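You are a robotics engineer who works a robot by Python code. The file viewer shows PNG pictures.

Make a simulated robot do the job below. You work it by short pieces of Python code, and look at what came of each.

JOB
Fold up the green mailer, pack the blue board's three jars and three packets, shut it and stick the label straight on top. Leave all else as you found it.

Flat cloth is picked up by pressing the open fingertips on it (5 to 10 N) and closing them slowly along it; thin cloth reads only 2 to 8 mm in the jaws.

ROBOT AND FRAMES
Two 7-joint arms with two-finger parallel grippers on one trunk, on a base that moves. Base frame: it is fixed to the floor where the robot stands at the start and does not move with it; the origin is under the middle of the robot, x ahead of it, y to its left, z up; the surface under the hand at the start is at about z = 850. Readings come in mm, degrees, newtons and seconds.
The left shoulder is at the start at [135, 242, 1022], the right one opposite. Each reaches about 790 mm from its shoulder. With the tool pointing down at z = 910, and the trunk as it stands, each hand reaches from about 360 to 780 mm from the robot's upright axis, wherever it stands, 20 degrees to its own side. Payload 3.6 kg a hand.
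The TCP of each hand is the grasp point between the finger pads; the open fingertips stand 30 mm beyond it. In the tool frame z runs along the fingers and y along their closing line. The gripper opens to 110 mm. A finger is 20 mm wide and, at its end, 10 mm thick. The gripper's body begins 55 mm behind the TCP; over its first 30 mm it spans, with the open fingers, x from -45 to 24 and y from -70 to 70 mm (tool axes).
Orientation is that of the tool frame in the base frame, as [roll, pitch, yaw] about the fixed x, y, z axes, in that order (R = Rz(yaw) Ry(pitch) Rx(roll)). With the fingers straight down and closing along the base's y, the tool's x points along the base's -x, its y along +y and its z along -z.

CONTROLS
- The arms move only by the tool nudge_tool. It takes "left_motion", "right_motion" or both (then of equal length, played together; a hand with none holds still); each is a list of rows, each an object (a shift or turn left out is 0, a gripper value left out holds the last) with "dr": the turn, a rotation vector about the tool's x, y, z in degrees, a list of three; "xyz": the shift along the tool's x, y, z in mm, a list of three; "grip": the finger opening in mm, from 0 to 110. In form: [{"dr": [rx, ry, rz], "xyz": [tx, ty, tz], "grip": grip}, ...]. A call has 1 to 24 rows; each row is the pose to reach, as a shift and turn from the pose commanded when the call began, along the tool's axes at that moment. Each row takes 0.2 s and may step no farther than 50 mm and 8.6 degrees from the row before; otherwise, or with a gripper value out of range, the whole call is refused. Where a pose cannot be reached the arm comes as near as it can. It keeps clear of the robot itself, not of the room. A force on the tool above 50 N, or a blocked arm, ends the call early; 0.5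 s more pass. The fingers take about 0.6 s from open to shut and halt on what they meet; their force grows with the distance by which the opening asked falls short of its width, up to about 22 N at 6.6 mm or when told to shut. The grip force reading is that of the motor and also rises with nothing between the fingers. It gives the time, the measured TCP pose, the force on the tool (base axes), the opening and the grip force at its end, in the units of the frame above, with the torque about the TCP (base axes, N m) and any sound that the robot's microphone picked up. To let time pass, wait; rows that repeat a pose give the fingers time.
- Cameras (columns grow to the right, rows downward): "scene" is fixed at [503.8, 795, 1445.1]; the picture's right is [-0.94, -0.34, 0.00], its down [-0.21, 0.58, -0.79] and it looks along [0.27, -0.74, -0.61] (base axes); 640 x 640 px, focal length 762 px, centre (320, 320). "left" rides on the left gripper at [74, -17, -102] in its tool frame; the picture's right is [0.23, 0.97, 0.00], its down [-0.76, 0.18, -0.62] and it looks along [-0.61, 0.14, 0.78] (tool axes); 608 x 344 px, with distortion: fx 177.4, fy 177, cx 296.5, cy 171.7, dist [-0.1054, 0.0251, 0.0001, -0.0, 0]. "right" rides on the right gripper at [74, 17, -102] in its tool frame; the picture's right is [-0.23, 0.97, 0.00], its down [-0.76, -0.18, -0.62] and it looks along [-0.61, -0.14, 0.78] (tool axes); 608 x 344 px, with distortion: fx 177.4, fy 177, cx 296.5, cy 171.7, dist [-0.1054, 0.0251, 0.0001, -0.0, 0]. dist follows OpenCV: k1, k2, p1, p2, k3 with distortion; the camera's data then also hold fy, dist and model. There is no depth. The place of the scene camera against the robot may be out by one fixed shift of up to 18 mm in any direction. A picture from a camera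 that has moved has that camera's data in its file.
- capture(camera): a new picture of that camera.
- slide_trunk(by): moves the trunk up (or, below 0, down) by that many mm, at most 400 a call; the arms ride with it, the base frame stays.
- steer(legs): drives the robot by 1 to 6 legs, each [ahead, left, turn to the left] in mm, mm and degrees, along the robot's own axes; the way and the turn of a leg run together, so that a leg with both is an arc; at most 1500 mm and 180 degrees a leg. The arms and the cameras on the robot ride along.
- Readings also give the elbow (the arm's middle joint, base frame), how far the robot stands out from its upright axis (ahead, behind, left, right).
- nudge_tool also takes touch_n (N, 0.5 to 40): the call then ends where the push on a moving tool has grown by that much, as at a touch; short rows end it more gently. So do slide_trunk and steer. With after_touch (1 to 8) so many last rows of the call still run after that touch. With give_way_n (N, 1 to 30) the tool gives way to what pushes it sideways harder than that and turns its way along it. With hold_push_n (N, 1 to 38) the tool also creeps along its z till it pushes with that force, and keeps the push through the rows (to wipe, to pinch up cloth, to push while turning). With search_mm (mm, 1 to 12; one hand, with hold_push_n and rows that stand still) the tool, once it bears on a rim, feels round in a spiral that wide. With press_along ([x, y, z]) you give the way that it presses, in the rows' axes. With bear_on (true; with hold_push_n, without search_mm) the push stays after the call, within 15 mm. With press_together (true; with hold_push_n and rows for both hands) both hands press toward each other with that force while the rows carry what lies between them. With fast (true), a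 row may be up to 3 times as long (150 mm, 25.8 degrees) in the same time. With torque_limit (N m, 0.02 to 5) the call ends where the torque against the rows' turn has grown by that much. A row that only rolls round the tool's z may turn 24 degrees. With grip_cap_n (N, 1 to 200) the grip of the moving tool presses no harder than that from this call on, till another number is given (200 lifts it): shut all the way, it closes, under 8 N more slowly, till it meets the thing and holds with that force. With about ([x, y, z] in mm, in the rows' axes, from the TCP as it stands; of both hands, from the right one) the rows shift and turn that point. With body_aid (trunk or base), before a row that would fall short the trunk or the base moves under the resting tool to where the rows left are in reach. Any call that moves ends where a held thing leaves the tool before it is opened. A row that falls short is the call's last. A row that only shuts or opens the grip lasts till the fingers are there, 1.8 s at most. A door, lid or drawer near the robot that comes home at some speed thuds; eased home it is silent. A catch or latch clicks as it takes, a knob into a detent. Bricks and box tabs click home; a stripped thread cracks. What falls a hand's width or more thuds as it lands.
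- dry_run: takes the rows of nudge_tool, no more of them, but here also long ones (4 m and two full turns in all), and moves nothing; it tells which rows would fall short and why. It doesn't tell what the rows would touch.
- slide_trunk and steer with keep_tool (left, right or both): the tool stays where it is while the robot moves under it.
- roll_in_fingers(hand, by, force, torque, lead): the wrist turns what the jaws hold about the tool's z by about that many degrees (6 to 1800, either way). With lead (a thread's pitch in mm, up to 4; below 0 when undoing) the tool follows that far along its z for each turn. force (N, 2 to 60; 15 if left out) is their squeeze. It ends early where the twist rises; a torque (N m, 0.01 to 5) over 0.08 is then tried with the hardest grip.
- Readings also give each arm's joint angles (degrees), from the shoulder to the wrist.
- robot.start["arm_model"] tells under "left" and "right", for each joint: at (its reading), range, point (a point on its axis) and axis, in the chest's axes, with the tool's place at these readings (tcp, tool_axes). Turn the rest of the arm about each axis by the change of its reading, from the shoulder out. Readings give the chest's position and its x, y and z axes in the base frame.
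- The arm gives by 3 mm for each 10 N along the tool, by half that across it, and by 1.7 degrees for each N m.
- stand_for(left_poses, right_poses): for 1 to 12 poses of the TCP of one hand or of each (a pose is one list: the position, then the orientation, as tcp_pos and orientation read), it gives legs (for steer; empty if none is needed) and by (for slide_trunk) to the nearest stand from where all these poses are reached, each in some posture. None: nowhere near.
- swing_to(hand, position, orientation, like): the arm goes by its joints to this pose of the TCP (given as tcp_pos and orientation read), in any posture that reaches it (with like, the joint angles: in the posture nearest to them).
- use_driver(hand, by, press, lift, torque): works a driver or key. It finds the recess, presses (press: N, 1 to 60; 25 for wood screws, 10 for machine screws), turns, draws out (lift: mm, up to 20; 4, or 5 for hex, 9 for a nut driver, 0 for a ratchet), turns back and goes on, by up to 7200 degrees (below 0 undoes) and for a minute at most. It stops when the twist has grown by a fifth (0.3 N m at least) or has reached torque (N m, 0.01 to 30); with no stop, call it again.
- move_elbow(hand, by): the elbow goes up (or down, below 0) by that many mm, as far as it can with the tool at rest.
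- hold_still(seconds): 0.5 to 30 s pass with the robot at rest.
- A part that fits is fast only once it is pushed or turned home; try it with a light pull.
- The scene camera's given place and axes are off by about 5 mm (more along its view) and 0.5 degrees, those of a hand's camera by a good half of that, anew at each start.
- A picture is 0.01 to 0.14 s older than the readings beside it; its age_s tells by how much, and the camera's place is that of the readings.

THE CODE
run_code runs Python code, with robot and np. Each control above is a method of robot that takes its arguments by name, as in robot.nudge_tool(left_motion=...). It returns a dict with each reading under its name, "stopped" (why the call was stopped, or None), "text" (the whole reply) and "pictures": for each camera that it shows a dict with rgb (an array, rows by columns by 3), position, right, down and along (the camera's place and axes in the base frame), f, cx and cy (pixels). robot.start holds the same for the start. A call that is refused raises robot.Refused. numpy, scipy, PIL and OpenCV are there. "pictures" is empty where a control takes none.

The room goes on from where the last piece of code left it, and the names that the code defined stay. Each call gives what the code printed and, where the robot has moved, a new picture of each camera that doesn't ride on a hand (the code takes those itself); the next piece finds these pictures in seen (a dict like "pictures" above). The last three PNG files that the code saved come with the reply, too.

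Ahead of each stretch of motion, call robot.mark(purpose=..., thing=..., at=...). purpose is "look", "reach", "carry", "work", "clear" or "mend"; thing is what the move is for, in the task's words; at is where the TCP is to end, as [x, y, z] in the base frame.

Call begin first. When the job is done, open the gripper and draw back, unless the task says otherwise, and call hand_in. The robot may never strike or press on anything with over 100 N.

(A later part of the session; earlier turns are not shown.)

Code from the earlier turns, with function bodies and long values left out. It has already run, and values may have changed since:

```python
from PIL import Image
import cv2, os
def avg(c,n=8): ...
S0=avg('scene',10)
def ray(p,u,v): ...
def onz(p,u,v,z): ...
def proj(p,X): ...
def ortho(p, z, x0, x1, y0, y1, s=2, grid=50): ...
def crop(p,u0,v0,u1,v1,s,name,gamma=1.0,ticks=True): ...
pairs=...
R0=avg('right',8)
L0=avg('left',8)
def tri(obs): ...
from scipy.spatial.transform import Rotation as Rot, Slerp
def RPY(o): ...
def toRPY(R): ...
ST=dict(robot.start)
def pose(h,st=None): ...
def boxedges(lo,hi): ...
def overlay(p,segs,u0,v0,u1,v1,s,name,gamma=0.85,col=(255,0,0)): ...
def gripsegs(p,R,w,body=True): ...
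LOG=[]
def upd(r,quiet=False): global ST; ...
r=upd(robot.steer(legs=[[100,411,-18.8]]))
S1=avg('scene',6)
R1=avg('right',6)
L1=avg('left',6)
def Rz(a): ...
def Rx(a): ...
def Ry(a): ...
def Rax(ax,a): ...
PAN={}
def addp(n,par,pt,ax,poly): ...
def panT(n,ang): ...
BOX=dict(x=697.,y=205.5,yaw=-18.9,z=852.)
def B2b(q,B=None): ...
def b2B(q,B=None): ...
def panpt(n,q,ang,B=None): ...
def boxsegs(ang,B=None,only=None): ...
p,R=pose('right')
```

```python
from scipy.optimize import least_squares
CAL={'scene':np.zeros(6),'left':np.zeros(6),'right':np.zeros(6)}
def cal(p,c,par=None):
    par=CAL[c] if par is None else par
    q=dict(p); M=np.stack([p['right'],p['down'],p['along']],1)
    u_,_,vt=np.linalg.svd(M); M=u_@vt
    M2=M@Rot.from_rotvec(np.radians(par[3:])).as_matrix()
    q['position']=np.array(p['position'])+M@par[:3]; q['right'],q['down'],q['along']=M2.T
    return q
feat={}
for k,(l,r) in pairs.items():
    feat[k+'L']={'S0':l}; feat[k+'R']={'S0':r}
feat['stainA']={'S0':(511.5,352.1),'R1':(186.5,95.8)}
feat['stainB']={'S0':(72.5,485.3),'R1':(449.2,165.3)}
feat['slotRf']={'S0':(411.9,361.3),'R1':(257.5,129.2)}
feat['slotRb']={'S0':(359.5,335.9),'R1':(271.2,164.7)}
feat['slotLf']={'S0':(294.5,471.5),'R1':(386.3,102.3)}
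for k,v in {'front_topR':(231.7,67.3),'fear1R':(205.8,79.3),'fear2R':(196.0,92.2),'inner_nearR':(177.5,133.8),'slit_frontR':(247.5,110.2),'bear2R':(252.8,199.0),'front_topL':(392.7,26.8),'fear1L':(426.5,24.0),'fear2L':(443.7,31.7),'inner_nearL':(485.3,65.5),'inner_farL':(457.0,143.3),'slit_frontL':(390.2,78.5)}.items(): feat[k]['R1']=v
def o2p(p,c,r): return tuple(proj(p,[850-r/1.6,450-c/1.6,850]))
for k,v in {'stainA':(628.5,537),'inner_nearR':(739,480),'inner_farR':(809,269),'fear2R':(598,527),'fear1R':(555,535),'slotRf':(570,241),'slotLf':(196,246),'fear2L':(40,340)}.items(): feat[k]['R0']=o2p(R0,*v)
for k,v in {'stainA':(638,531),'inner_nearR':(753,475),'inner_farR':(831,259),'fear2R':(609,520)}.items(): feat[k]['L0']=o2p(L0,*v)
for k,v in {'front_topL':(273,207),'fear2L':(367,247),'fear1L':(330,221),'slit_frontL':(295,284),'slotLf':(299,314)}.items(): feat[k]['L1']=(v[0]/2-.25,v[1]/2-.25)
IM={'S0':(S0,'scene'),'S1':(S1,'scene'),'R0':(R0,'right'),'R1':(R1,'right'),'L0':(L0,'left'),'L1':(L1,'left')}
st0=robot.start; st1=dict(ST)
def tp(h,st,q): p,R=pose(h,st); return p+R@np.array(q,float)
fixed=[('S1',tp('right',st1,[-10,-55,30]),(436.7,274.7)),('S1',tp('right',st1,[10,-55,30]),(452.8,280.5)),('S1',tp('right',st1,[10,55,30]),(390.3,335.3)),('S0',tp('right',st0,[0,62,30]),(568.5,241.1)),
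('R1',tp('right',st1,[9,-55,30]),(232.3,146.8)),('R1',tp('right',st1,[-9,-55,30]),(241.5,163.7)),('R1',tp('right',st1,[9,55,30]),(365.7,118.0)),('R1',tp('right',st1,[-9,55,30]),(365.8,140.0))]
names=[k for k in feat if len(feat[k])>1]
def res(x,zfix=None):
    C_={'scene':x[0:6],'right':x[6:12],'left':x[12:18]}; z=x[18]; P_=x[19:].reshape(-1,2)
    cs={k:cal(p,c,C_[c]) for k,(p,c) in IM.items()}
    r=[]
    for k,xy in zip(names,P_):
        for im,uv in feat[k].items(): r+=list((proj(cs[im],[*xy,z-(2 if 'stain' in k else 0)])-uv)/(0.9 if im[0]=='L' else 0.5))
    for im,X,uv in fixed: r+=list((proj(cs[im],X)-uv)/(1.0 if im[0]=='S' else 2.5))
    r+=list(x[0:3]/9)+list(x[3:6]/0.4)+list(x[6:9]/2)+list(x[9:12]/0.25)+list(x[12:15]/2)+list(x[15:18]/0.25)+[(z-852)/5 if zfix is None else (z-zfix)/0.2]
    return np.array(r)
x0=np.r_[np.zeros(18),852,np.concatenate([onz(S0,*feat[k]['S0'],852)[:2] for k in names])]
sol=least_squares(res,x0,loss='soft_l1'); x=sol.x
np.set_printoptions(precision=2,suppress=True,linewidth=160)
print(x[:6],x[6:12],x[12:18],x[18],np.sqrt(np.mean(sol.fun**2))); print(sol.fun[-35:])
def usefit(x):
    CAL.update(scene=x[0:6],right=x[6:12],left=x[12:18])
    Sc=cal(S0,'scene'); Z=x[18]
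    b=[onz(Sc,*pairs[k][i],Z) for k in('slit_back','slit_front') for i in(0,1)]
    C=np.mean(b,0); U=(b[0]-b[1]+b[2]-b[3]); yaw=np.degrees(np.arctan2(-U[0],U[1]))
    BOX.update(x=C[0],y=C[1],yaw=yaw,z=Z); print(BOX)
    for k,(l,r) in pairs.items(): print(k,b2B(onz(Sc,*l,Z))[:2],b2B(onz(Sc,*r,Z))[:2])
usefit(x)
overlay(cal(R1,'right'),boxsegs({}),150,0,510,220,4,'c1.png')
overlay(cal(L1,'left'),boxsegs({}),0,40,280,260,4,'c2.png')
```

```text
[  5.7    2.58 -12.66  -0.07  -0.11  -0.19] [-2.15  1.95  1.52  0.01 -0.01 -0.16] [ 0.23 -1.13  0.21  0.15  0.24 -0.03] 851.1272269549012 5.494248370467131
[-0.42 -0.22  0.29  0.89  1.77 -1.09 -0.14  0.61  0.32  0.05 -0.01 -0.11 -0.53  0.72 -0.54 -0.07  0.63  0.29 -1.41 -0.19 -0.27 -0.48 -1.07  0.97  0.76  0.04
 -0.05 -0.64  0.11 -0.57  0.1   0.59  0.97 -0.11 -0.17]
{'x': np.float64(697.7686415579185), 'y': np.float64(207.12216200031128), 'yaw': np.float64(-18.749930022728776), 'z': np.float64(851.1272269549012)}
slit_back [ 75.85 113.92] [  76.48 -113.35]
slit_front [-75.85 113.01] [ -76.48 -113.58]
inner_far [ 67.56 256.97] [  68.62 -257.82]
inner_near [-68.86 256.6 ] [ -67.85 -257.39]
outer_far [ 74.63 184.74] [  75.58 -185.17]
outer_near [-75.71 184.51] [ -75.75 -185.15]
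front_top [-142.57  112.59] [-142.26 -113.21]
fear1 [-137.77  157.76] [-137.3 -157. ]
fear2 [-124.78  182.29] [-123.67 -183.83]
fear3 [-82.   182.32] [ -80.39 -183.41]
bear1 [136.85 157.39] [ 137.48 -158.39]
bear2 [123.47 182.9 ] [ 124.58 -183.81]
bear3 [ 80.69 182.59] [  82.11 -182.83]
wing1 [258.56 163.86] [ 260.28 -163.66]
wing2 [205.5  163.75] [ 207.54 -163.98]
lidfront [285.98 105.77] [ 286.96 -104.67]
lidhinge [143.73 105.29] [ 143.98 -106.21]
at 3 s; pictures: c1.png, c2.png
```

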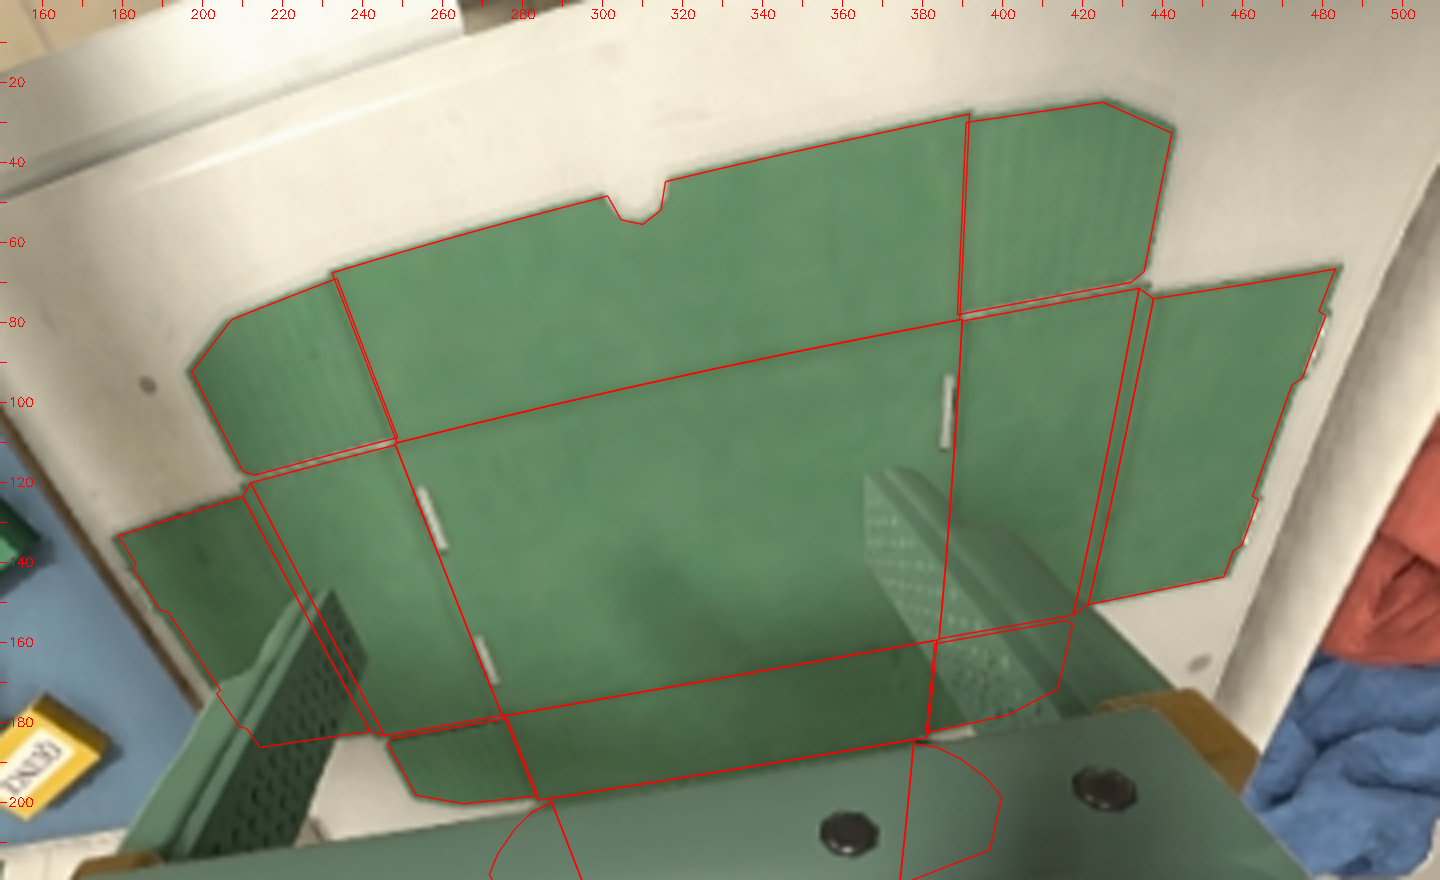

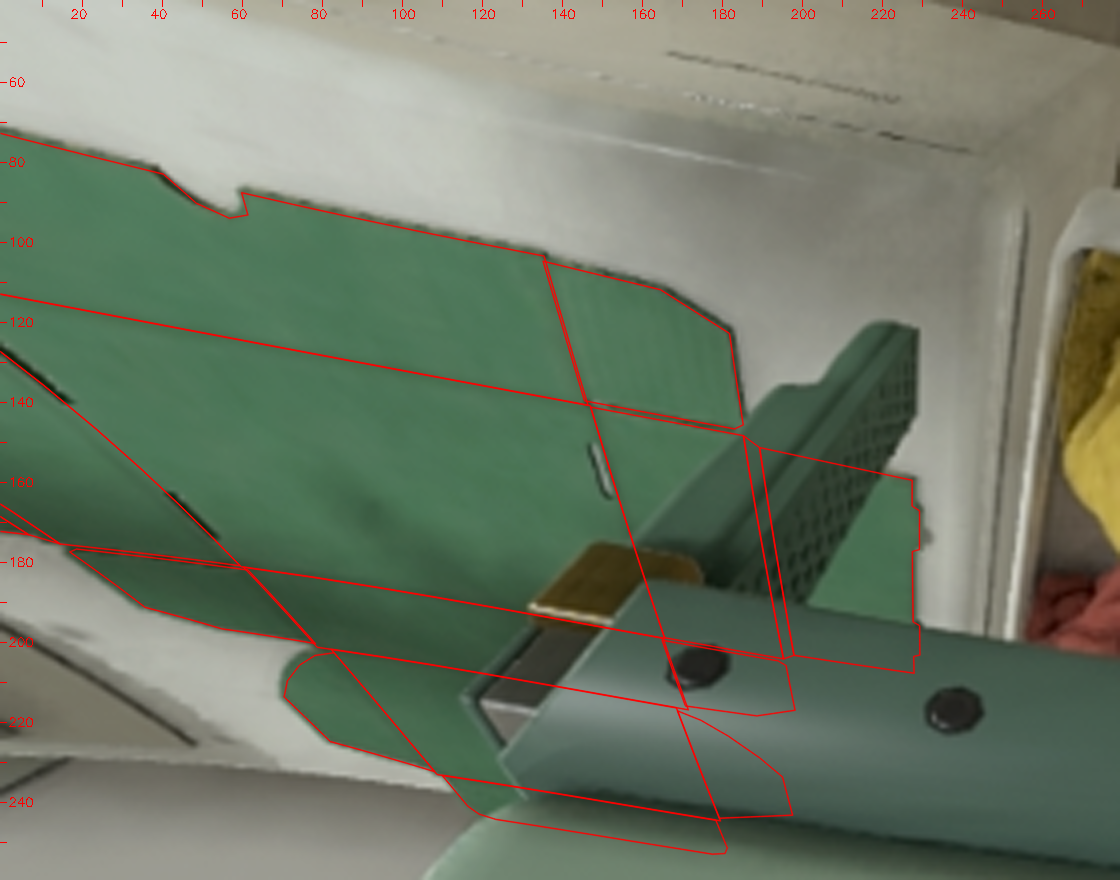

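```python
i=0
for k in names:
    for im in feat[k]:
        e=sol.fun[i:i+2]; i+=2
        if np.abs(e).max()>2.5: print(k,im,e)
for P_ in PAN.values():
    P_['poly']*=1.009
    if P_['pt'] is not None: P_['pt']*=1.009
AM=robot.start['arm_model']
def fk(h,q,full=False):
    m=AM[h]; R=np.eye(3); t=np.zeros(3); pts=[];axs=[]
    for j in range(7):
        a=np.array(m['axis'][j]); a/=np.linalg.norm(a); p=np.array(m['point'][j])
        pts.append(R@p+t); axs.append(R@a)
        th=np.radians(q[j]-m['at'][j]); K=np.array([[0,-a[2],a[1]],[a[2],0,-a[0]],[-a[1],a[0],0]])
        Rj=np.eye(3)+np.sin(th)*K+(1-np.cos(th))*K@K
        t=R@(p-Rj@p)+t; R=R@Rj
    Rt=R@np.array(m['tool_axes']).T; pt=R@np.array(m['tcp'])+t
    return (pt,Rt,np.array(pts),np.array(axs)) if full else (pt,Rt)
def chest(st=None):
    st=st or ST
    return np.array(st['chest position'],float),np.array(st['chest axes']).T
def ik(h,p,R,q0,it=60,ch=None,margin=3,center=0.0):
    cp,cR=ch or chest(); pc=cR.T@(p-cp); Rc=cR.T@R
    rg=np.array(AM[h]['range']); lo=rg[:,0]+margin; hi=rg[:,1]-margin; q=np.clip(np.array(q0,float),lo,hi)
    for k in range(it):
        pt,Rt,pts,axs=fk(h,q,True)
        e=np.r_[pc-pt,200*Rot.from_matrix(Rc@Rt.T).as_rotvec()]
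        if np.linalg.norm(e)<0.2 and k>0: break
        J=np.r_[np.cross(axs,pt-pts).T,200*axs.T]
        free=np.ones(7)
        for _ in range(3):
            Jf=J*free; dq=Jf.T@np.linalg.solve(Jf@Jf.T+100*np.eye(6),e)
            if center and k<2:
                g=-center*((q-(lo+hi)/2)/((hi-lo)/2))**7
                dq+=(np.eye(7)-np.linalg.pinv(Jf)@Jf)@(g*free)
            dq=np.degrees(dq); mx=np.abs(dq).max()
            if mx>15: dq*=15/mx
            bad=((q<=lo+1e-6)&(dq<0))|((q>=hi-1e-6)&(dq>0))
            if not bad.any(): break
            free[bad]=0
        q=np.clip(q+dq,lo,hi)
    return q,np.linalg.norm(e)
RD=np.diag([-1.,1,-1])
def ori(psi=0,tv=0,tu=0):
    # box frame; psi: yaw; tv: wrist leans to +v; tu: wrist leans to +u
    return Rx(-tu)@Ry(tv)@Rz(psi)@RD
def BP(q,Rb,off=(0,0,30),B=None):
    # pose with tool point `off` at box-frame point q
    B=B or BOX
    R=Rz(B['yaw'])@Rb
    return B2b(q,B)-R@np.array(off,float),R
def interp(a,b,n):
    s=Slerp([0,1],Rot.from_matrix([a[1],b[1]]))
    return [(a[0]+(b[0]-a[0])*t,s(t).as_matrix()) for t in np.arange(1,n+1)/n]
def track(h,poses,q=None,start=None,verbose=True):
    q=np.array(ST[h+'_joint angles']) if q is None else q; cur=start or pose(h)
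    for P_ in poses:
        worst=0
        for x_ in interp(cur,P_,10):
            q,e=ik(h,*x_,q,center=0.15); worst=max(worst,e)
        cur=P_
        if verbose:
            cp,cR=chest(); el=b2B(cp+cR@fk(h,q,True)[2][3])
            print(h,np.round(q),'err %.1f'%worst,'elbow',np.round(el))
    return q
for h in('left','right'):
    cp,cR=chest(); pt,Rt=fk(h,ST[h+'_joint angles']); print(cp+cR@pt,ST[h+'_tcp_pos'],b2B(ST[h+'_tcp_pos']))
print(b2B(chest()[0]))
for psi in(90,-90):
    print(psi); track('right',[BP([-110,-60,60],ori(psi/2)),BP([-110,-60,0],ori(psi)),BP([-40,-60,40],ori(psi))])
for psi in(90,-90,0):
    print(psi); track('left',[BP([0,150,60],ori(psi/2,0,15)),BP([0,60,0],ori(psi,0,30))])
```

```text
slotRf R0 [ 26.99 -58.47]
[ 628.24  602.07 1007.51] [628.8, 600.4, 1005.9] [-191.72  350.24  154.77]
[ 611.02  208.23 1035.06] [610.9, 206.1, 1035.8] [-81.93 -28.89 184.67]
[-445.91   -0.06  177.67]
90
right [ 142.   23. -106.  113.  -90.   92. -169.] err 3.0 elbow [-174. -339.  329.]
right [ 159.   18. -135.  128.  -98.   49. -169.] err 103.9 elbow [-219. -321.  392.]
right [ 160.   15. -135.  118.  -94.   39. -169.] err 118.9 elbow [-219. -301.  398.]
-90
right [ 131.   25.  -94.  113. -103.  106.  -82.] err 0.2 elbow [-153. -346.  282.]
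right [ 122.   25.  -95.  116. -111.  103.  -32.] err 0.1 elbow [-139. -348.  237.]
right [ 127.   22.  -97.   98. -107.  106.  -49.] err 0.1 elbow [-141. -331.  263.]
90
left [-34. 144.  57.  97. 151. -79. 113.] err 0.2 elbow [-205.  406.  319.]
left [-56. 144.  73.  99. 136. -65. 161.] err 0.2 elbow [-167.  403.  233.]
-90
left [-39. 142.  63.  97. 148. -84.  28.] err 0.1 elbow [-201.  414.  301.]
left [-57. 144.  75.  99. 135. -66. -18.] err 0.1 elbow [-166.  404.  228.]
0
left [-36. 143.  59.  97. 150. -81.  70.] err 0.2 elbow [-203.  409.  311.]
left [-56. 144.  73.  99. 136. -65.  71.] err 0.2 elbow [-167.  403.  232.]
at 3 s; pictures: none, as the robot has not moved
```

```python
def iksols(h,P_,n=60,seed=0,margin=3):
    rng=np.random.default_rng(seed); rg=np.array(AM[h]['range']); out=[]
    for i in range(n):
        q0=rng.uniform(rg[:,0],rg[:,1]); q0[1]=rng.uniform(0,70); q0[0]=rng.uniform(40,150)
        q,e=ik(h,*P_,q0,it=80,margin=margin)
        if e<0.5: out.append(q)
    return out
def elbow(h,q):
    cp,cR=chest(); return b2B(cp+cR@fk(h,q,True)[2][3])
seqL=[BP([-110,95,60],ori(-90)),BP([-110,95,0],ori(-90)),BP([-40,95,50],ori(-90)),BP([100,128,0],ori(-90)),BP([60,128,50],ori(-90,-30,0)),BP([120,110,40],ori(-90,0,70)),BP([0,225,0],ori(0)),BP([0,110,80],ori(0)),BP([0,50,0],ori(0,-20,0))]
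sols=iksols('left',seqL[0],40)
for q in sorted(sols,key=lambda q:q[0]): print(np.round(q),np.round(elbow('left',q)))
```

```text
[ 101.   25.  -60.  116. -156.  161.  109.] [-135.  350.  145.]
[ 102.   26.  -62.  116. -150.  155.  114.] [-136.  354.  153.]
[ 103.   26.  -62.  116.  161. -153.   65.] [-137.  356.  157.]
[ 105.   27.  -65.  116.  158. -148.   60.] [-138.  359.  165.]
[ 106.   27.  -66.  116.  157. -146.   58.] [-139.  361.  170.]
[ 106.   27.  -66.  116. -140.  146.  122.] [-139.  361.  170.]
[ 107.   28.  -67.  116.  155. -143.   56.] [-140.  364.  176.]
[ 116.   30.  -77.  116.  149. -128.   44.] [-147.  374.  214.]
[ 128.   31.  -91.  116.  145. -111.   31.] [-163.  379.  265.]
[ 139.   30. -103.  116.  145.  -98.   21.] [-180.  374.  310.]
[ 153.   26. -119.  116.  -79.   82.  140.] [-209.  353.  366.]
[ 158.   23. -124.  116.  150.  -77.    2.] [-221.  341.  385.]
[ 163.   19. -130.  116.  -65.   71.  136.] [-236.  324.  405.]
[ 166.   17. -134.  116.  -60.   67.  134.] [-246.  311.  417.]
[ 167.   16. -135.  116.  -58.   66.  133.] [-249.  307.  420.]
[ 167.   16. -135.  116.  158.  -66.  -11.] [-249.  306.  421.]
at 3 s; pictures: none, as the robot has not moved
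```

```python
for q0 in([139,30,-103,116,145,-98,21],[139,30,-103,116,-95,98,138]):
    print('branch',q0)
    q,e=ik('left',*seqL[0],q0)
    track('left',seqL,q=q,start=seqL[0])
print('right hold')
track('right',[BP([0,-50,0],ori(0,-20,0))])
```

```text
branch [139, 30, -103, 116, 145, -98, 21]
left [ 135.   31.  -99.  116.  145. -102.   24.] err 0.0 elbow [-174.  377.  295.]
left [ 126.   31.  -99.  119.  133. -100.   27.] err 0.1 elbow [-157.  379.  249.]
left [ 128.   28.  -96.  101.  142. -109.   18.] err 0.1 elbow [-153.  361.  262.]
left [ 114.   18.  -89.   63.  131. -115.   -7.] err 0.0 elbow [-124.  310.  198.]
left [ 117.   35.  -88.  108.  103. -104.   16.] err 0.0 elbow [-158.  395.  213.]
left [ 85.  29. -49.  57. 151. -94. -46.] err 0.2 elbow [-161.  375.   76.]
left [ 117.   45.  -92.  100.  133. -113.   92.] err 0.1 elbow [-190.  443.  203.]
left [ 128.   26.  -94.   90.  146. -117.  103.] err 0.0 elbow [-152.  354.  267.]
left [ 119.   22.  -95.  107.  110. -102.  117.] err 0.0 elbow [-133.  333.  223.]
branch [139, 30, -103, 116, -95, 98, 138]
left [136.  31. -99. 116. -99. 102. 141.] err 0.0 elbow [-174.  377.  296.]
left [ 127.   31. -100.  119. -107.   99.  146.] err 0.1 elbow [-158.  379.  253.]
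left [ 130.   27.  -99.  101. -105.  106.  128.] err 0.1 elbow [-156.  360.  273.]
left [ 121.   17. -104.   63. -107.  104.  101.] err 0.0 elbow [-128.  307.  232.]
left [ 128.   34. -100.  108. -132.   92.  139.] err 0.0 elbow [-167.  392.  256.]
left [ 93.  33. -67.  57. -66.  86.  76.] err 0.1 elbow [-160.  390.  106.]
left [  92.   40.  -57.   98. -161.  150.  169.] err 9.2 elbow [-179.  423.  114.]
left [ 109.   21.  -65.   85. -161.  161.  169.] err 19.8 elbow [-128.  331.  183.]
left [  98.   16.  -62.   87. -161.  144.  169.] err 98.2 elbow [-124.  304.  127.]
right hold
right [ 128.   21. -106.  108. -122.   89. -119.] err 0.0 elbow [-140. -326.  265.]
at 3 s; pictures: none, as the robot has not moved
```

```python
from scipy.ndimage import gaussian_filter1d
def dense(start,wps,g0,rot_w=5.2):
    # wps: list of (pos,R) or (pos,R,grip)
    Ps=[start[0]];Rs=[start[1]];Gs=[g0]
    for w in wps:
        a=(Ps[-1],Rs[-1]); g=w[2] if len(w)>2 and w[2] is not None else Gs[-1]; ga=Gs[-1]
        d=max(np.linalg.norm(w[0]-a[0]),rot_w*np.degrees(Rot.from_matrix(a[1].T@w[1]).magnitude()),abs(g-ga)*0.5)
        n=max(1,int(round(d)))
        for i,(p_,R_) in enumerate(interp(a,w[:2],n)): Ps.append(p_);Rs.append(R_);Gs.append(ga+(g-ga)*(i+1)/n)
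    return np.array(Ps),np.array(Rs),np.array(Gs)
def plan(h,wps,step=40,smooth=0,n=None,start=None,ease=True,g0=None):
    start=start or pose(h); g0=GRIP[h] if g0 is None else g0
    Ps,Rs,Gs=dense(start,wps,g0); N=len(Ps)-1
    Q=Rot.from_matrix(Rs).as_quat()
    for i in range(1,len(Q)):
        if Q[i]@Q[i-1]<0: Q[i]*=-1
    A=np.c_[Ps,Q,Gs]
    if smooth and N>4:
        k=min(N,int(4*smooth)); Ap=np.r_[2*A[0]-A[k:0:-1],A,2*A[-1]-A[-2:-k-2:-1] if k<N else 2*A[-1]-A[-2::-1]]
        A2=gaussian_filter1d(Ap,smooth,axis=0,mode='nearest')[k:k+N+1]; A2[0]=A[0];A2[-1]=A[-1]; A=A2
    if n is None: n=max(1,int(np.ceil(N/step+(1.0 if ease and N>step else 0))))
    w=np.ones(n)
    if ease and n>=4: w[0]=0.6; w[-1]=0.4
    s=np.cumsum(w)/w.sum()*N
    out=[]
    for t in s:
        a=np.array([np.interp(t,np.arange(N+1),A[:,j]) for j in range(8)])
        out.append((a[:3],Rot.from_quat(a[3:7]).as_matrix(),float(np.clip(a[7],0,110))))
    return out
def torows(ps,start,grip=True):
    p0,R0_=start; rows=[]
    for w in ps:
        r={'xyz':[float(v) for v in R0_.T@(w[0]-p0)],'dr':[float(v) for v in np.degrees(Rot.from_matrix(R0_.T@w[1]).as_rotvec())]}
        if grip and len(w)>2 and w[2] is not None: r['grip']=round(float(w[2]),1)
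        rows.append(r)
    return rows
GRIP={'left':110.,'right':110.}
def status(r=None):
    r=r or ST
    for h in('left','right'):
        p,R=pose(h,r); Rb=Rz(-BOX['yaw'])@R
        print(f"{h:5s} tip{b2B(p+30*R[:,2]).round(1)} z_ax{Rb[:,2].round(2)} y_ax{Rb[:,1].round(2)} F{(Rz(-BOX['yaw'])@np.array(r[h+'_contact_force'])).round(1)} T{(Rz(-BOX['yaw'])@np.array(r[h+'_torque'])).round(2)} w={r[h+'_width']} gf={r[h+'_gripper_force']} q={np.round(r[h+'_joint angles']).astype(int)}")
KNOWN=('time','left_','right_','trunk travel','robot x','stands out','chest ')
def extra(r):
    return [l for l in r['text'].split('\n') if l.strip() and not l.startswith(KNOWN)]
def run(L=None,R=None,quiet=False,starts=None,**kw):
    # L,R: lists of (pos,R,grip) rows, absolute
    n=max(len(x) for x in(L,R) if x is not None); r=None
    st={h:(starts or {}).get(h) or pose(h) for h in('left','right')}
    X={h:(list(x)+[x[-1]]*(n-len(x))) for h,x in(('left',L),('right',R)) if x is not None}
    nch=int(np.ceil(n/24)); sz=int(np.ceil(n/nch))
    for i in range(0,n,sz):
        a={}
        for h,x in X.items():
            ch=x[i:i+sz]; same=all(len(w)<3 or w[2] is None or abs(w[2]-GRIP[h])<0.05 for w in ch)
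            a[h+'_motion']=torows(ch,st[h],grip=not same)
        r=upd(robot.nudge_tool(**a,**kw))
        for h,x in X.items():
            ch=x[i:i+sz]; st[h]=ch[-1][:2]
            gs=[w[2] for w in ch if len(w)>2 and w[2] is not None]
            if gs: GRIP[h]=gs[-1]
        e=extra(r)
        if e or r['stopped']: print('  >>',r['stopped'],e)
        if r['stopped']: break
    if not quiet: print('t',r['time']); status()
    return r
def dry(L=None,R=None):
    n=max(len(x) for x in(L,R) if x is not None); a={}
    for h,x in(('left',L),('right',R)):
        if x is None: continue
        x=list(x)+[x[-1]]*(n-len(x))
        if n>24: x=[x[int(round(i))] for i in np.linspace(0,n-1,24)]
        a[h+'_motion']=torows(x,pose(h))
    r=robot.dry_run(**a); print('DRY:',r['text'][:900]); return r
def mark(purpose,thing,P_): robot.mark(purpose=purpose,thing=thing,at=[float(v) for v in (P_[0] if isinstance(P_,tuple) else P_)])
Hr=BP([0,-50,14],ori(0,-15,0))
pr=plan('right',[BP([-10,-50,60],ori(0,-15,0)),Hr],smooth=15)
dry(R=pr)
tgt=BP([-110,95,70],ori(-90))
q1,e=ik('left',*tgt,[135,31,-99,116,145,-102,24]); q0=np.array(ST['left_joint angles']); cp,cR=chest()
print(q1)
for t in np.linspace(0,1,11):
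    q=q0+(q1-q0)*t; pt,Rt=fk('left',q); print(np.round(b2B(cp+cR@pt)),(Rz(-BOX['yaw'])@cR@Rt)[:,2],np.round(elbow('left',q)))
```

```text
DRY: every row is in reach
[ 136.85   30.65  -98.56  115.55  146.51 -103.12   24.15]
[-193.  352.  156.] [ 0.  0. -1.] [-456.  465.  390.]
[-191.  368.  147.] [ 0.07 -0.17 -0.98] [-475.  503.  338.]
[-183.  369.  131.] [ 0.11 -0.33 -0.94] [-473.  531.  282.]
[-168.  353.  114.] [ 0.11 -0.46 -0.88] [-452.  549.  230.]
[-149.  323.  102.] [ 0.07 -0.56 -0.83] [-414.  554.  189.]
[-131.  281.   97.] [ 0.01 -0.6  -0.8 ] [-364.  548.  164.]
[-118.  233.   97.] [-0.07 -0.59 -0.8 ] [-309.  531.  159.]
[-113.  185.  100.] [-0.12 -0.52 -0.84] [-257.  504.  174.]
[-112.  144.  102.] [-0.14 -0.39 -0.91] [-214.  468.  205.]
[-113.  112.  101.] [-0.1  -0.21 -0.97] [-186.  425.  250.]
[-110.   95.  100.] [ 0. -0. -1.] [-177.  376.  301.]
at 3 s; pictures: scene
```

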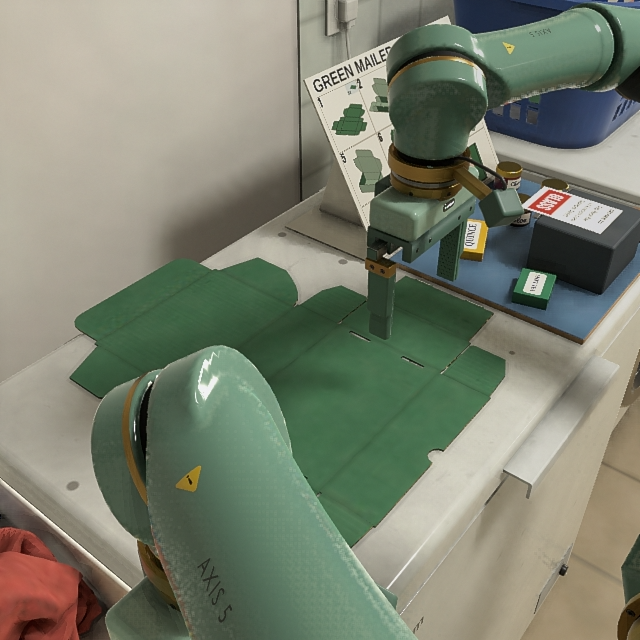

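```python
Rh=ori(0,-15,0)
mark('reach','green mailer',BP([0,-48,2],Rh))
run(R=plan('right',[(*BP([-8,-48,55],Rh),100),(*BP([0,-48,12],Rh),100)],smooth=15))
p,R=pose('right')
r=upd(robot.nudge_tool(right_motion=torows([(p-[0,0,d],R) for d in(4,8,11,14,17)],(p,R)),touch_n=3))
print(r['text']); status()
```

```text
>> None ["right joints allow a turn about the tool's z of: [320.0, -50.0]"]
t 4.8
left  tip[-191.8  350.6  125.9] z_ax[ 0. -0. -1.] y_ax[-0.01  1.   -0.  ] F[-0.9  0.5  0.2] T[ 0.02 -0.    0.02] w=109.8 gf=0.0 q=[ 34 134   0 129 162 -92  55]
right tip[  1.5 -46.1  11.9] z_ax[ 0.26  0.   -0.97] y_ax[-0.  1.  0.] F[-0.3 -0.   0.3] T[-0.02 -0.02 -0.01] w=100.0 gf=0.1 q=[ 130   20 -105  102 -114   91 -125]
time: 6.1
left_tcp_pos: [628.8, 600.8, 1007.0]
left_orientation: [-180.0, 0.0, 161.6]
left_contact_force: [0.8, -0.3, -0.1]
left_torque: [0.0, 0.03, -0.01]
left_width: 109.8
left_gripper_force: 0.0
left_joint angles: [33.5, 134.2, 0.4, 128.8, 162.3, -92.2, 55.2]
left_elbow: [414.0, 794.2, 1238.8]
right_tcp_pos: [676.6, 165.6, 885.2]
right_orientation: [179.9, 14.9, 161.3]
right_contact_force: [-0.3, -0.2, 0.3]
right_torque: [0.0, -0.01, 0.01]
right_width: 100.0
right_gripper_force: 0.1
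right_joint angles: [128.9, 19.6, -105.2, 102.5, -115.0, 90.4, -124.6]
right_elbow: [466.2, -51.7, 1120.7]
right joints allow a turn about the tool's z of: [320.0, -50.0]
trunk travel left (down, up): [-142.0, 621.0]
robot x, y, heading: [164.6, 388.4, -18.6]
stands out: [584.0, 274.0, 543.0, 381.0]
chest position: [275.7, 350.8, 1028.8]
chest axes: [[0.897, -0.3014, -0.3234], [0.3185, 0.9479, -0.0001], [0.3066, -0.1028, 0.9463]]
stopped in row 4 (right hand): the force on the tool changed by as much as was asked; the commanded pose now lies on the row's line, as far along as the tool got
left  tip[-191.9  350.6  125.9] z_ax[ 0. -0. -1.] y_ax[-0.01  1.   -0.  ] F[ 0.9 -0.  -0.1] T[-0.01  0.03 -0.01] w=109.8 gf=0.0 q=[ 34 134   0 129 162 -92  55]
right tip[  1.  -46.1   5.1] z_ax[ 0.26  0.   -0.97] y_ax[-0.  1.  0.] F[-0.2 -0.3  0.3] T[ 0.   -0.01  0.01] w=100.0 gf=0.1 q=[ 129   20 -105  102 -115   90 -125]
at 6 s; pictures: scene
```

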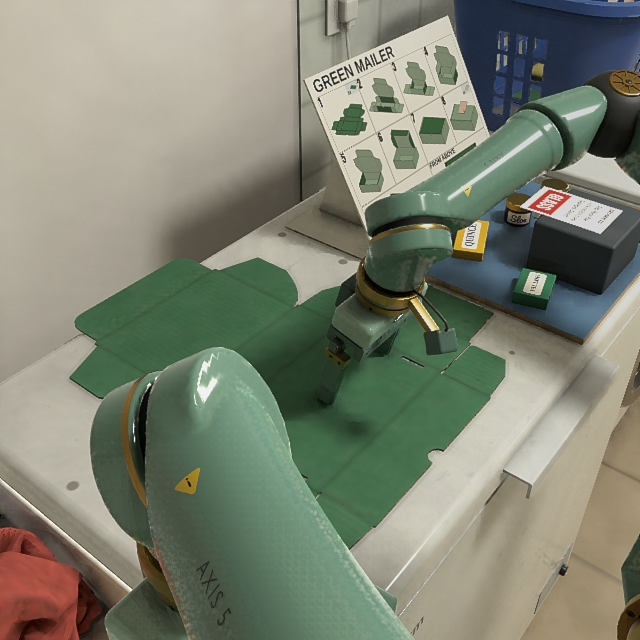

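```python
def bear(h,F=18,n=3):
    p,R=pose(h)
    r=upd(robot.nudge_tool(**{h+'_motion':[{'xyz':[0,0,0]}]*n},hold_push_n=F,bear_on=True,press_along=[float(v) for v in R.T@[0,0,-1]]))
    print('  >>',r['stopped'],extra(r)); status(); return r
mark('work','green mailer',BP([0,-48,2],Rh))
bear('right')
tgt=BP([-98,90,45],ori(-90))
q1,e=ik('left',*tgt,[135,31,-99,116,145,-102,24]); print(q1,e)
mark('reach','green mailer',tgt)
r=upd(robot.swing_to(hand='left',position=[float(v) for v in tgt[0]],orientation=[float(v) for v in toRPY(tgt[1])],like=[float(v) for v in q1]))
print(r['time'],r['stopped'],extra(r)); status()
L2=avg('left',4); R2=avg('right',4)
overlay(cal(L2,'left'),boxsegs({}),100,0,500,240,3,'c1.png')
overlay(cal(R2,'right'),boxsegs({}),0,0,608,240,2,'c2.png')
```

```text
>> None ["right joints allow a turn about the tool's z of: [320.0, -50.0]"]
left  tip[-192.3  350.   125.8] z_ax[ 0. -0. -1.] y_ax[-0.01  1.   -0.  ] F[ 0.2  0.4 -0.2] T[ 0.   -0.01  0.  ] w=109.8 gf=0.0 q=[ 33 134   0 129 162 -92  55]
right tip[  1.6 -47.7   4.4] z_ax[ 0.27  0.   -0.96] y_ax[-0.  1. -0.] F[ 0.5 -1.3 19.1] T[-0.12 -0.02 -0.01] w=100.1 gf=0.0 q=[ 129   20 -105  103 -116   90 -124]
[ 132.82   29.54  -99.5   114.3   141.58 -101.35   23.19] 0.0015901024733867963
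10.3 None []
left  tip[-98.5  89.6  43.8] z_ax[ 0. -0. -1.] y_ax[ 1.  0. -0.] F[0.4 0.3 0. ] T[ 0.    0.02 -0.03] w=109.8 gf=0.1 q=[ 133   30  -99  115  142 -102   24]
right tip[  1.6 -47.7   4.5] z_ax[ 0.27  0.   -0.96] y_ax[-0.  1. -0.] F[ 0.7 -0.7 17.4] T[-0.09 -0.01  0.02] w=100.1 gf=0.0 q=[ 129   20 -105  103 -115   90 -124]
at 10 s; pictures: scene, c1.png, c2.png
```

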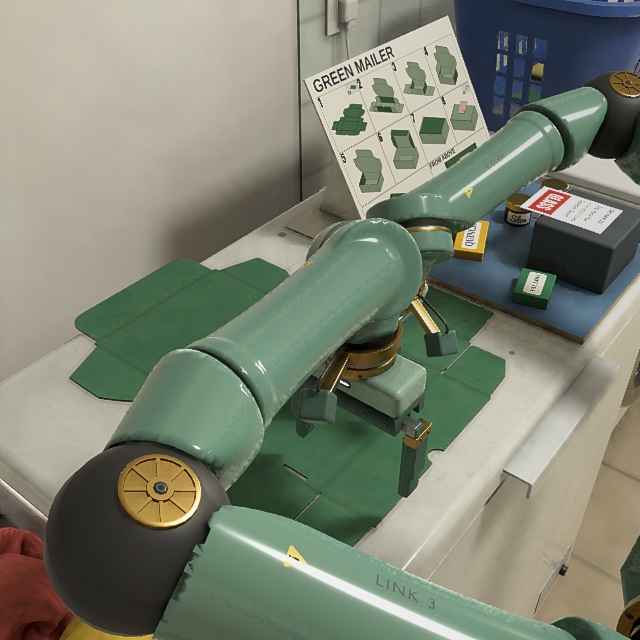

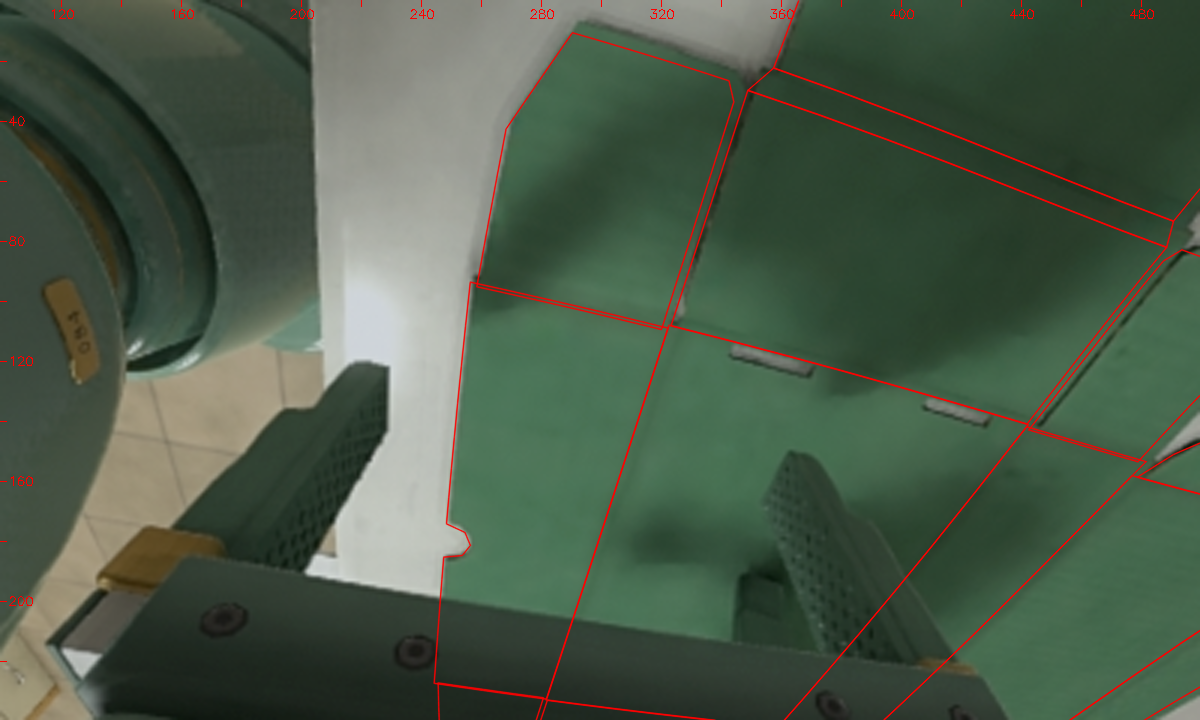

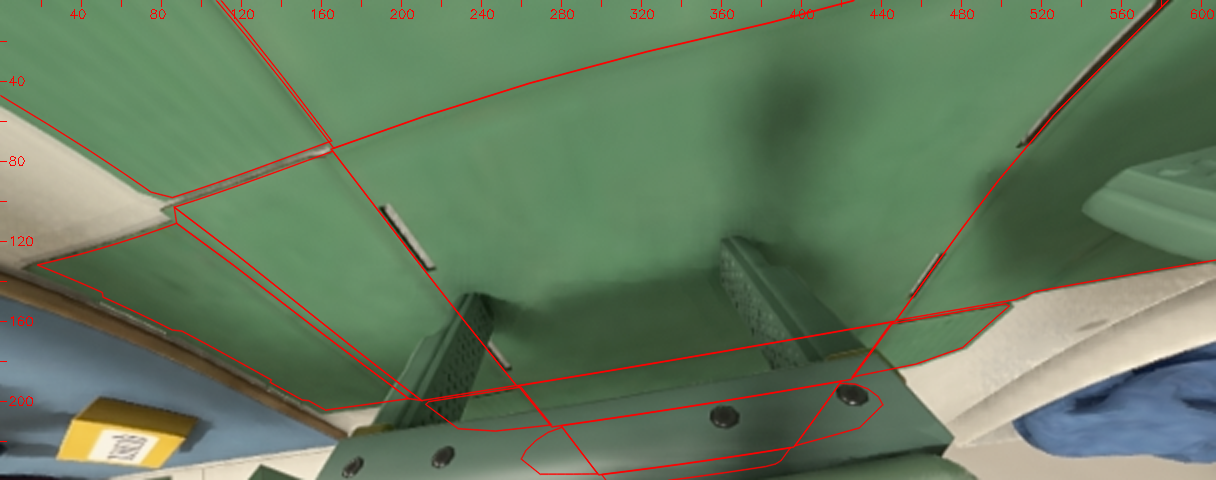

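```python
Rl=ori(-90,-2.8,0)
mark('reach','green mailer',BP([-98,90,3],Rl))
run(L=plan('left',[(*BP([-98,90,9],Rl),98)],step=25),quiet=True)
p,R=pose('left')
r=upd(robot.nudge_tool(left_motion=torows([(p-[0,0,d],R) for d in(2,4,5.5,7,8.5,10,11.5)],(p,R)),touch_n=2.5))
print(extra(r)); status()
p,R=pose('left'); print('outer tip corners',b2B(p+R@[0,-49,30]),b2B(p+R@[0,-59,30]))
```

```text
>> None ["left joints allow a turn about the tool's z of: [240.0, -190.0]"]
["left joints allow a turn about the tool's z of: [240.0, -190.0]", "stopped in row 7 (left hand): the force on the tool changed by as much as was asked; the commanded pose now lies on the row's line, as far along as the tool got"]
left  tip[-99.2  90.4   1. ] z_ax[ 0.05  0.   -1.  ] y_ax[1.   0.   0.05] F[0.4 0.6 0.4] T[-0.01 -0.01  0.02] w=97.9 gf=0.1 q=[ 128   30 -100  119  131  -98   26]
right tip[  1.6 -47.7   4.5] z_ax[ 0.27  0.   -0.96] y_ax[-0.  1. -0.] F[ 1.3 -0.3 17.6] T[-0.1   0.02  0.02] w=100.1 gf=0.0 q=[ 129   20 -105  103 -115   90 -124]
outer tip corners [-148.14   90.37   -1.22] [-158.13   90.36   -1.67]
at 13 s; pictures: scene
```

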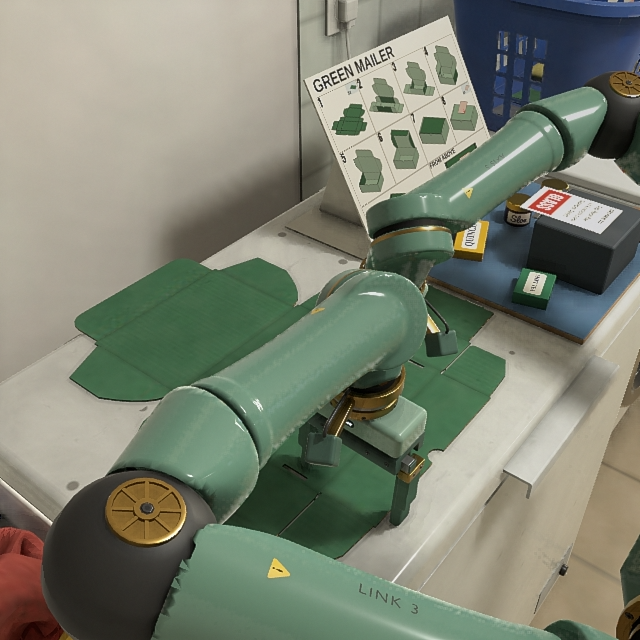

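```python
mark('work','green mailer',pose('left'))
r=upd(robot.nudge_tool(left_motion=[{'xyz':[0,0,0.3],'grip':88},{'xyz':[0,0,0.3],'grip':80},{'xyz':[0,0,0.3],'grip':72},{'xyz':[0,0,0.3]},{'xyz':[0,0,0.3]}],grip_cap_n=3.5)); GRIP['left']=72
print(extra(r)); status()
p,R=pose('left'); w=ST['left_width']; print('outer tip corner',b2B(p+R@[0,-w/2,30]))
L3=avg('left',3); crop(L3,180,80,330,200,6,'c1.png',0.7)
```

```text
["left joints allow a turn about the tool's z of: [240.0, -190.0]"]
left  tip[-100.4   91.2    0.8] z_ax[ 0.04 -0.   -1.  ] y_ax[ 1.   -0.    0.04] F[-5.   0.2  0.3] T[ 0.01  0.12 -0.03] w=80.5 gf=2.8 q=[ 128   30 -100  119  131  -98   26]
right tip[  1.9 -47.8   4.6] z_ax[ 0.27 -0.   -0.96] y_ax[ 0.  1. -0.] F[ 3.2 -1.6 17.3] T[-0.09 -0.11 -0.12] w=100.1 gf=0.1 q=[ 129   20 -105  103 -115   90 -124]
outer tip corner [-140.65   91.35   -0.89]
at 20 s; pictures: scene, c1.png
```

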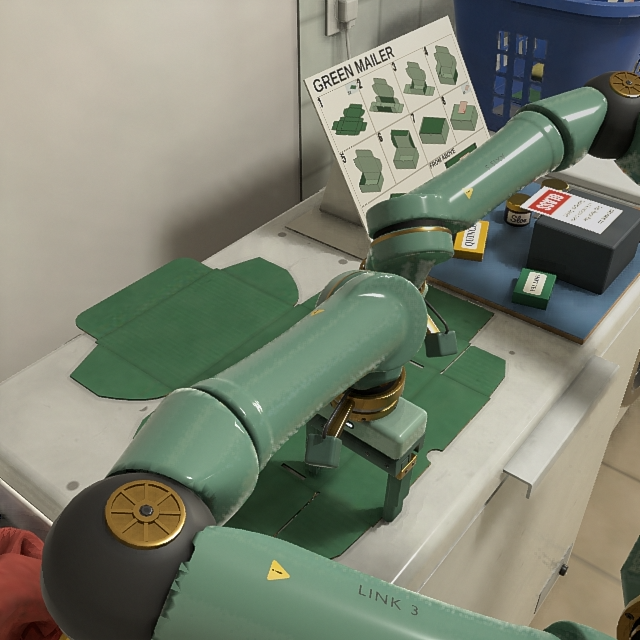

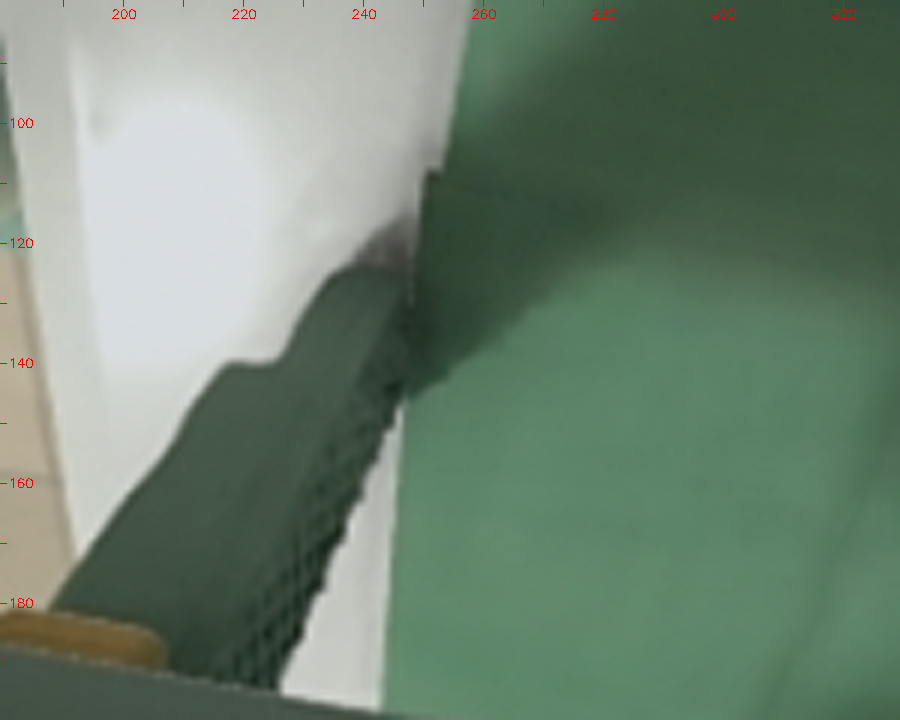

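```python
p,R=pose('left')
mark('work','green mailer',(p+[0,0,32],R))
run(L=[(p+[0,0,d],R,40) for d in(1.5,4,8,13,19,26,32)],grip_cap_n=3.5)
p,R=pose('left'); w=ST['left_width']; print('outer tip corner',b2B(p+R@[0,-w/2,30]))
L3=avg('left',3); crop(L3,150,20,400,220,4,'c1.png',0.7)
```

```text
>> None ["left joints allow a turn about the tool's z of: [240.0, -190.0]"]
t 22.1
left  tip[-96.9  89.6  33.9] z_ax[ 0.05 -0.   -1.  ] y_ax[ 1.   -0.    0.05] F[ 0.5 -0.  -0.7] T[0.02 0.01 0.02] w=63.5 gf=0.1 q=[ 132   30  -99  117  137 -100   25]
right tip[  2.  -47.7   4.5] z_ax[ 0.27 -0.   -0.96] y_ax[ 0.  1. -0.] F[ 2.1 -1.6 18. ] T[-0.1  -0.02 -0.15] w=100.1 gf=0.1 q=[ 129   20 -105  103 -115   90 -124]
outer tip corner [-128.62   89.72   32.31]
at 22 s; pictures: scene, c1.png
```

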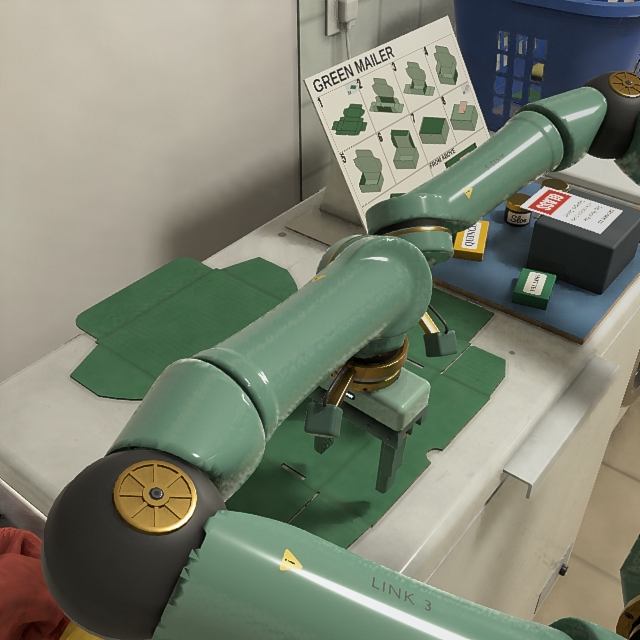

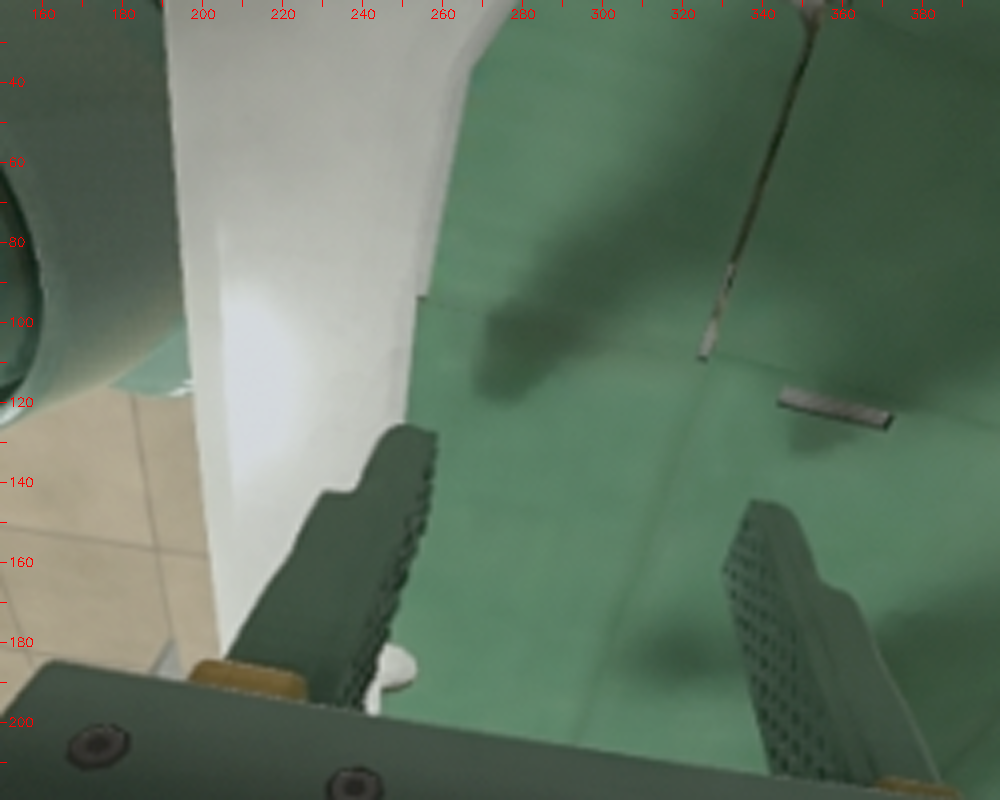

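```python
BOX['z']=852.6
S3=avg('scene',6); L3=avg('left',4); R3=avg('right',4)
overlay(cal(L3,'left'),boxsegs({}),150,0,480,220,4,'c1.png',0.7)
overlay(cal(S3,'scene'),boxsegs({}),260,330,530,580,4,'c2.png',0.7)
d=np.abs(S3['rgb'].astype(int)-S0['rgb'].astype(int)).sum(2)
Image.fromarray(np.clip(d*2,0,255).astype(np.uint8)).resize((1280,1280)).save('c3.png')
```

```text
at 23 s; pictures: c1.png, c2.png, c3.png
```

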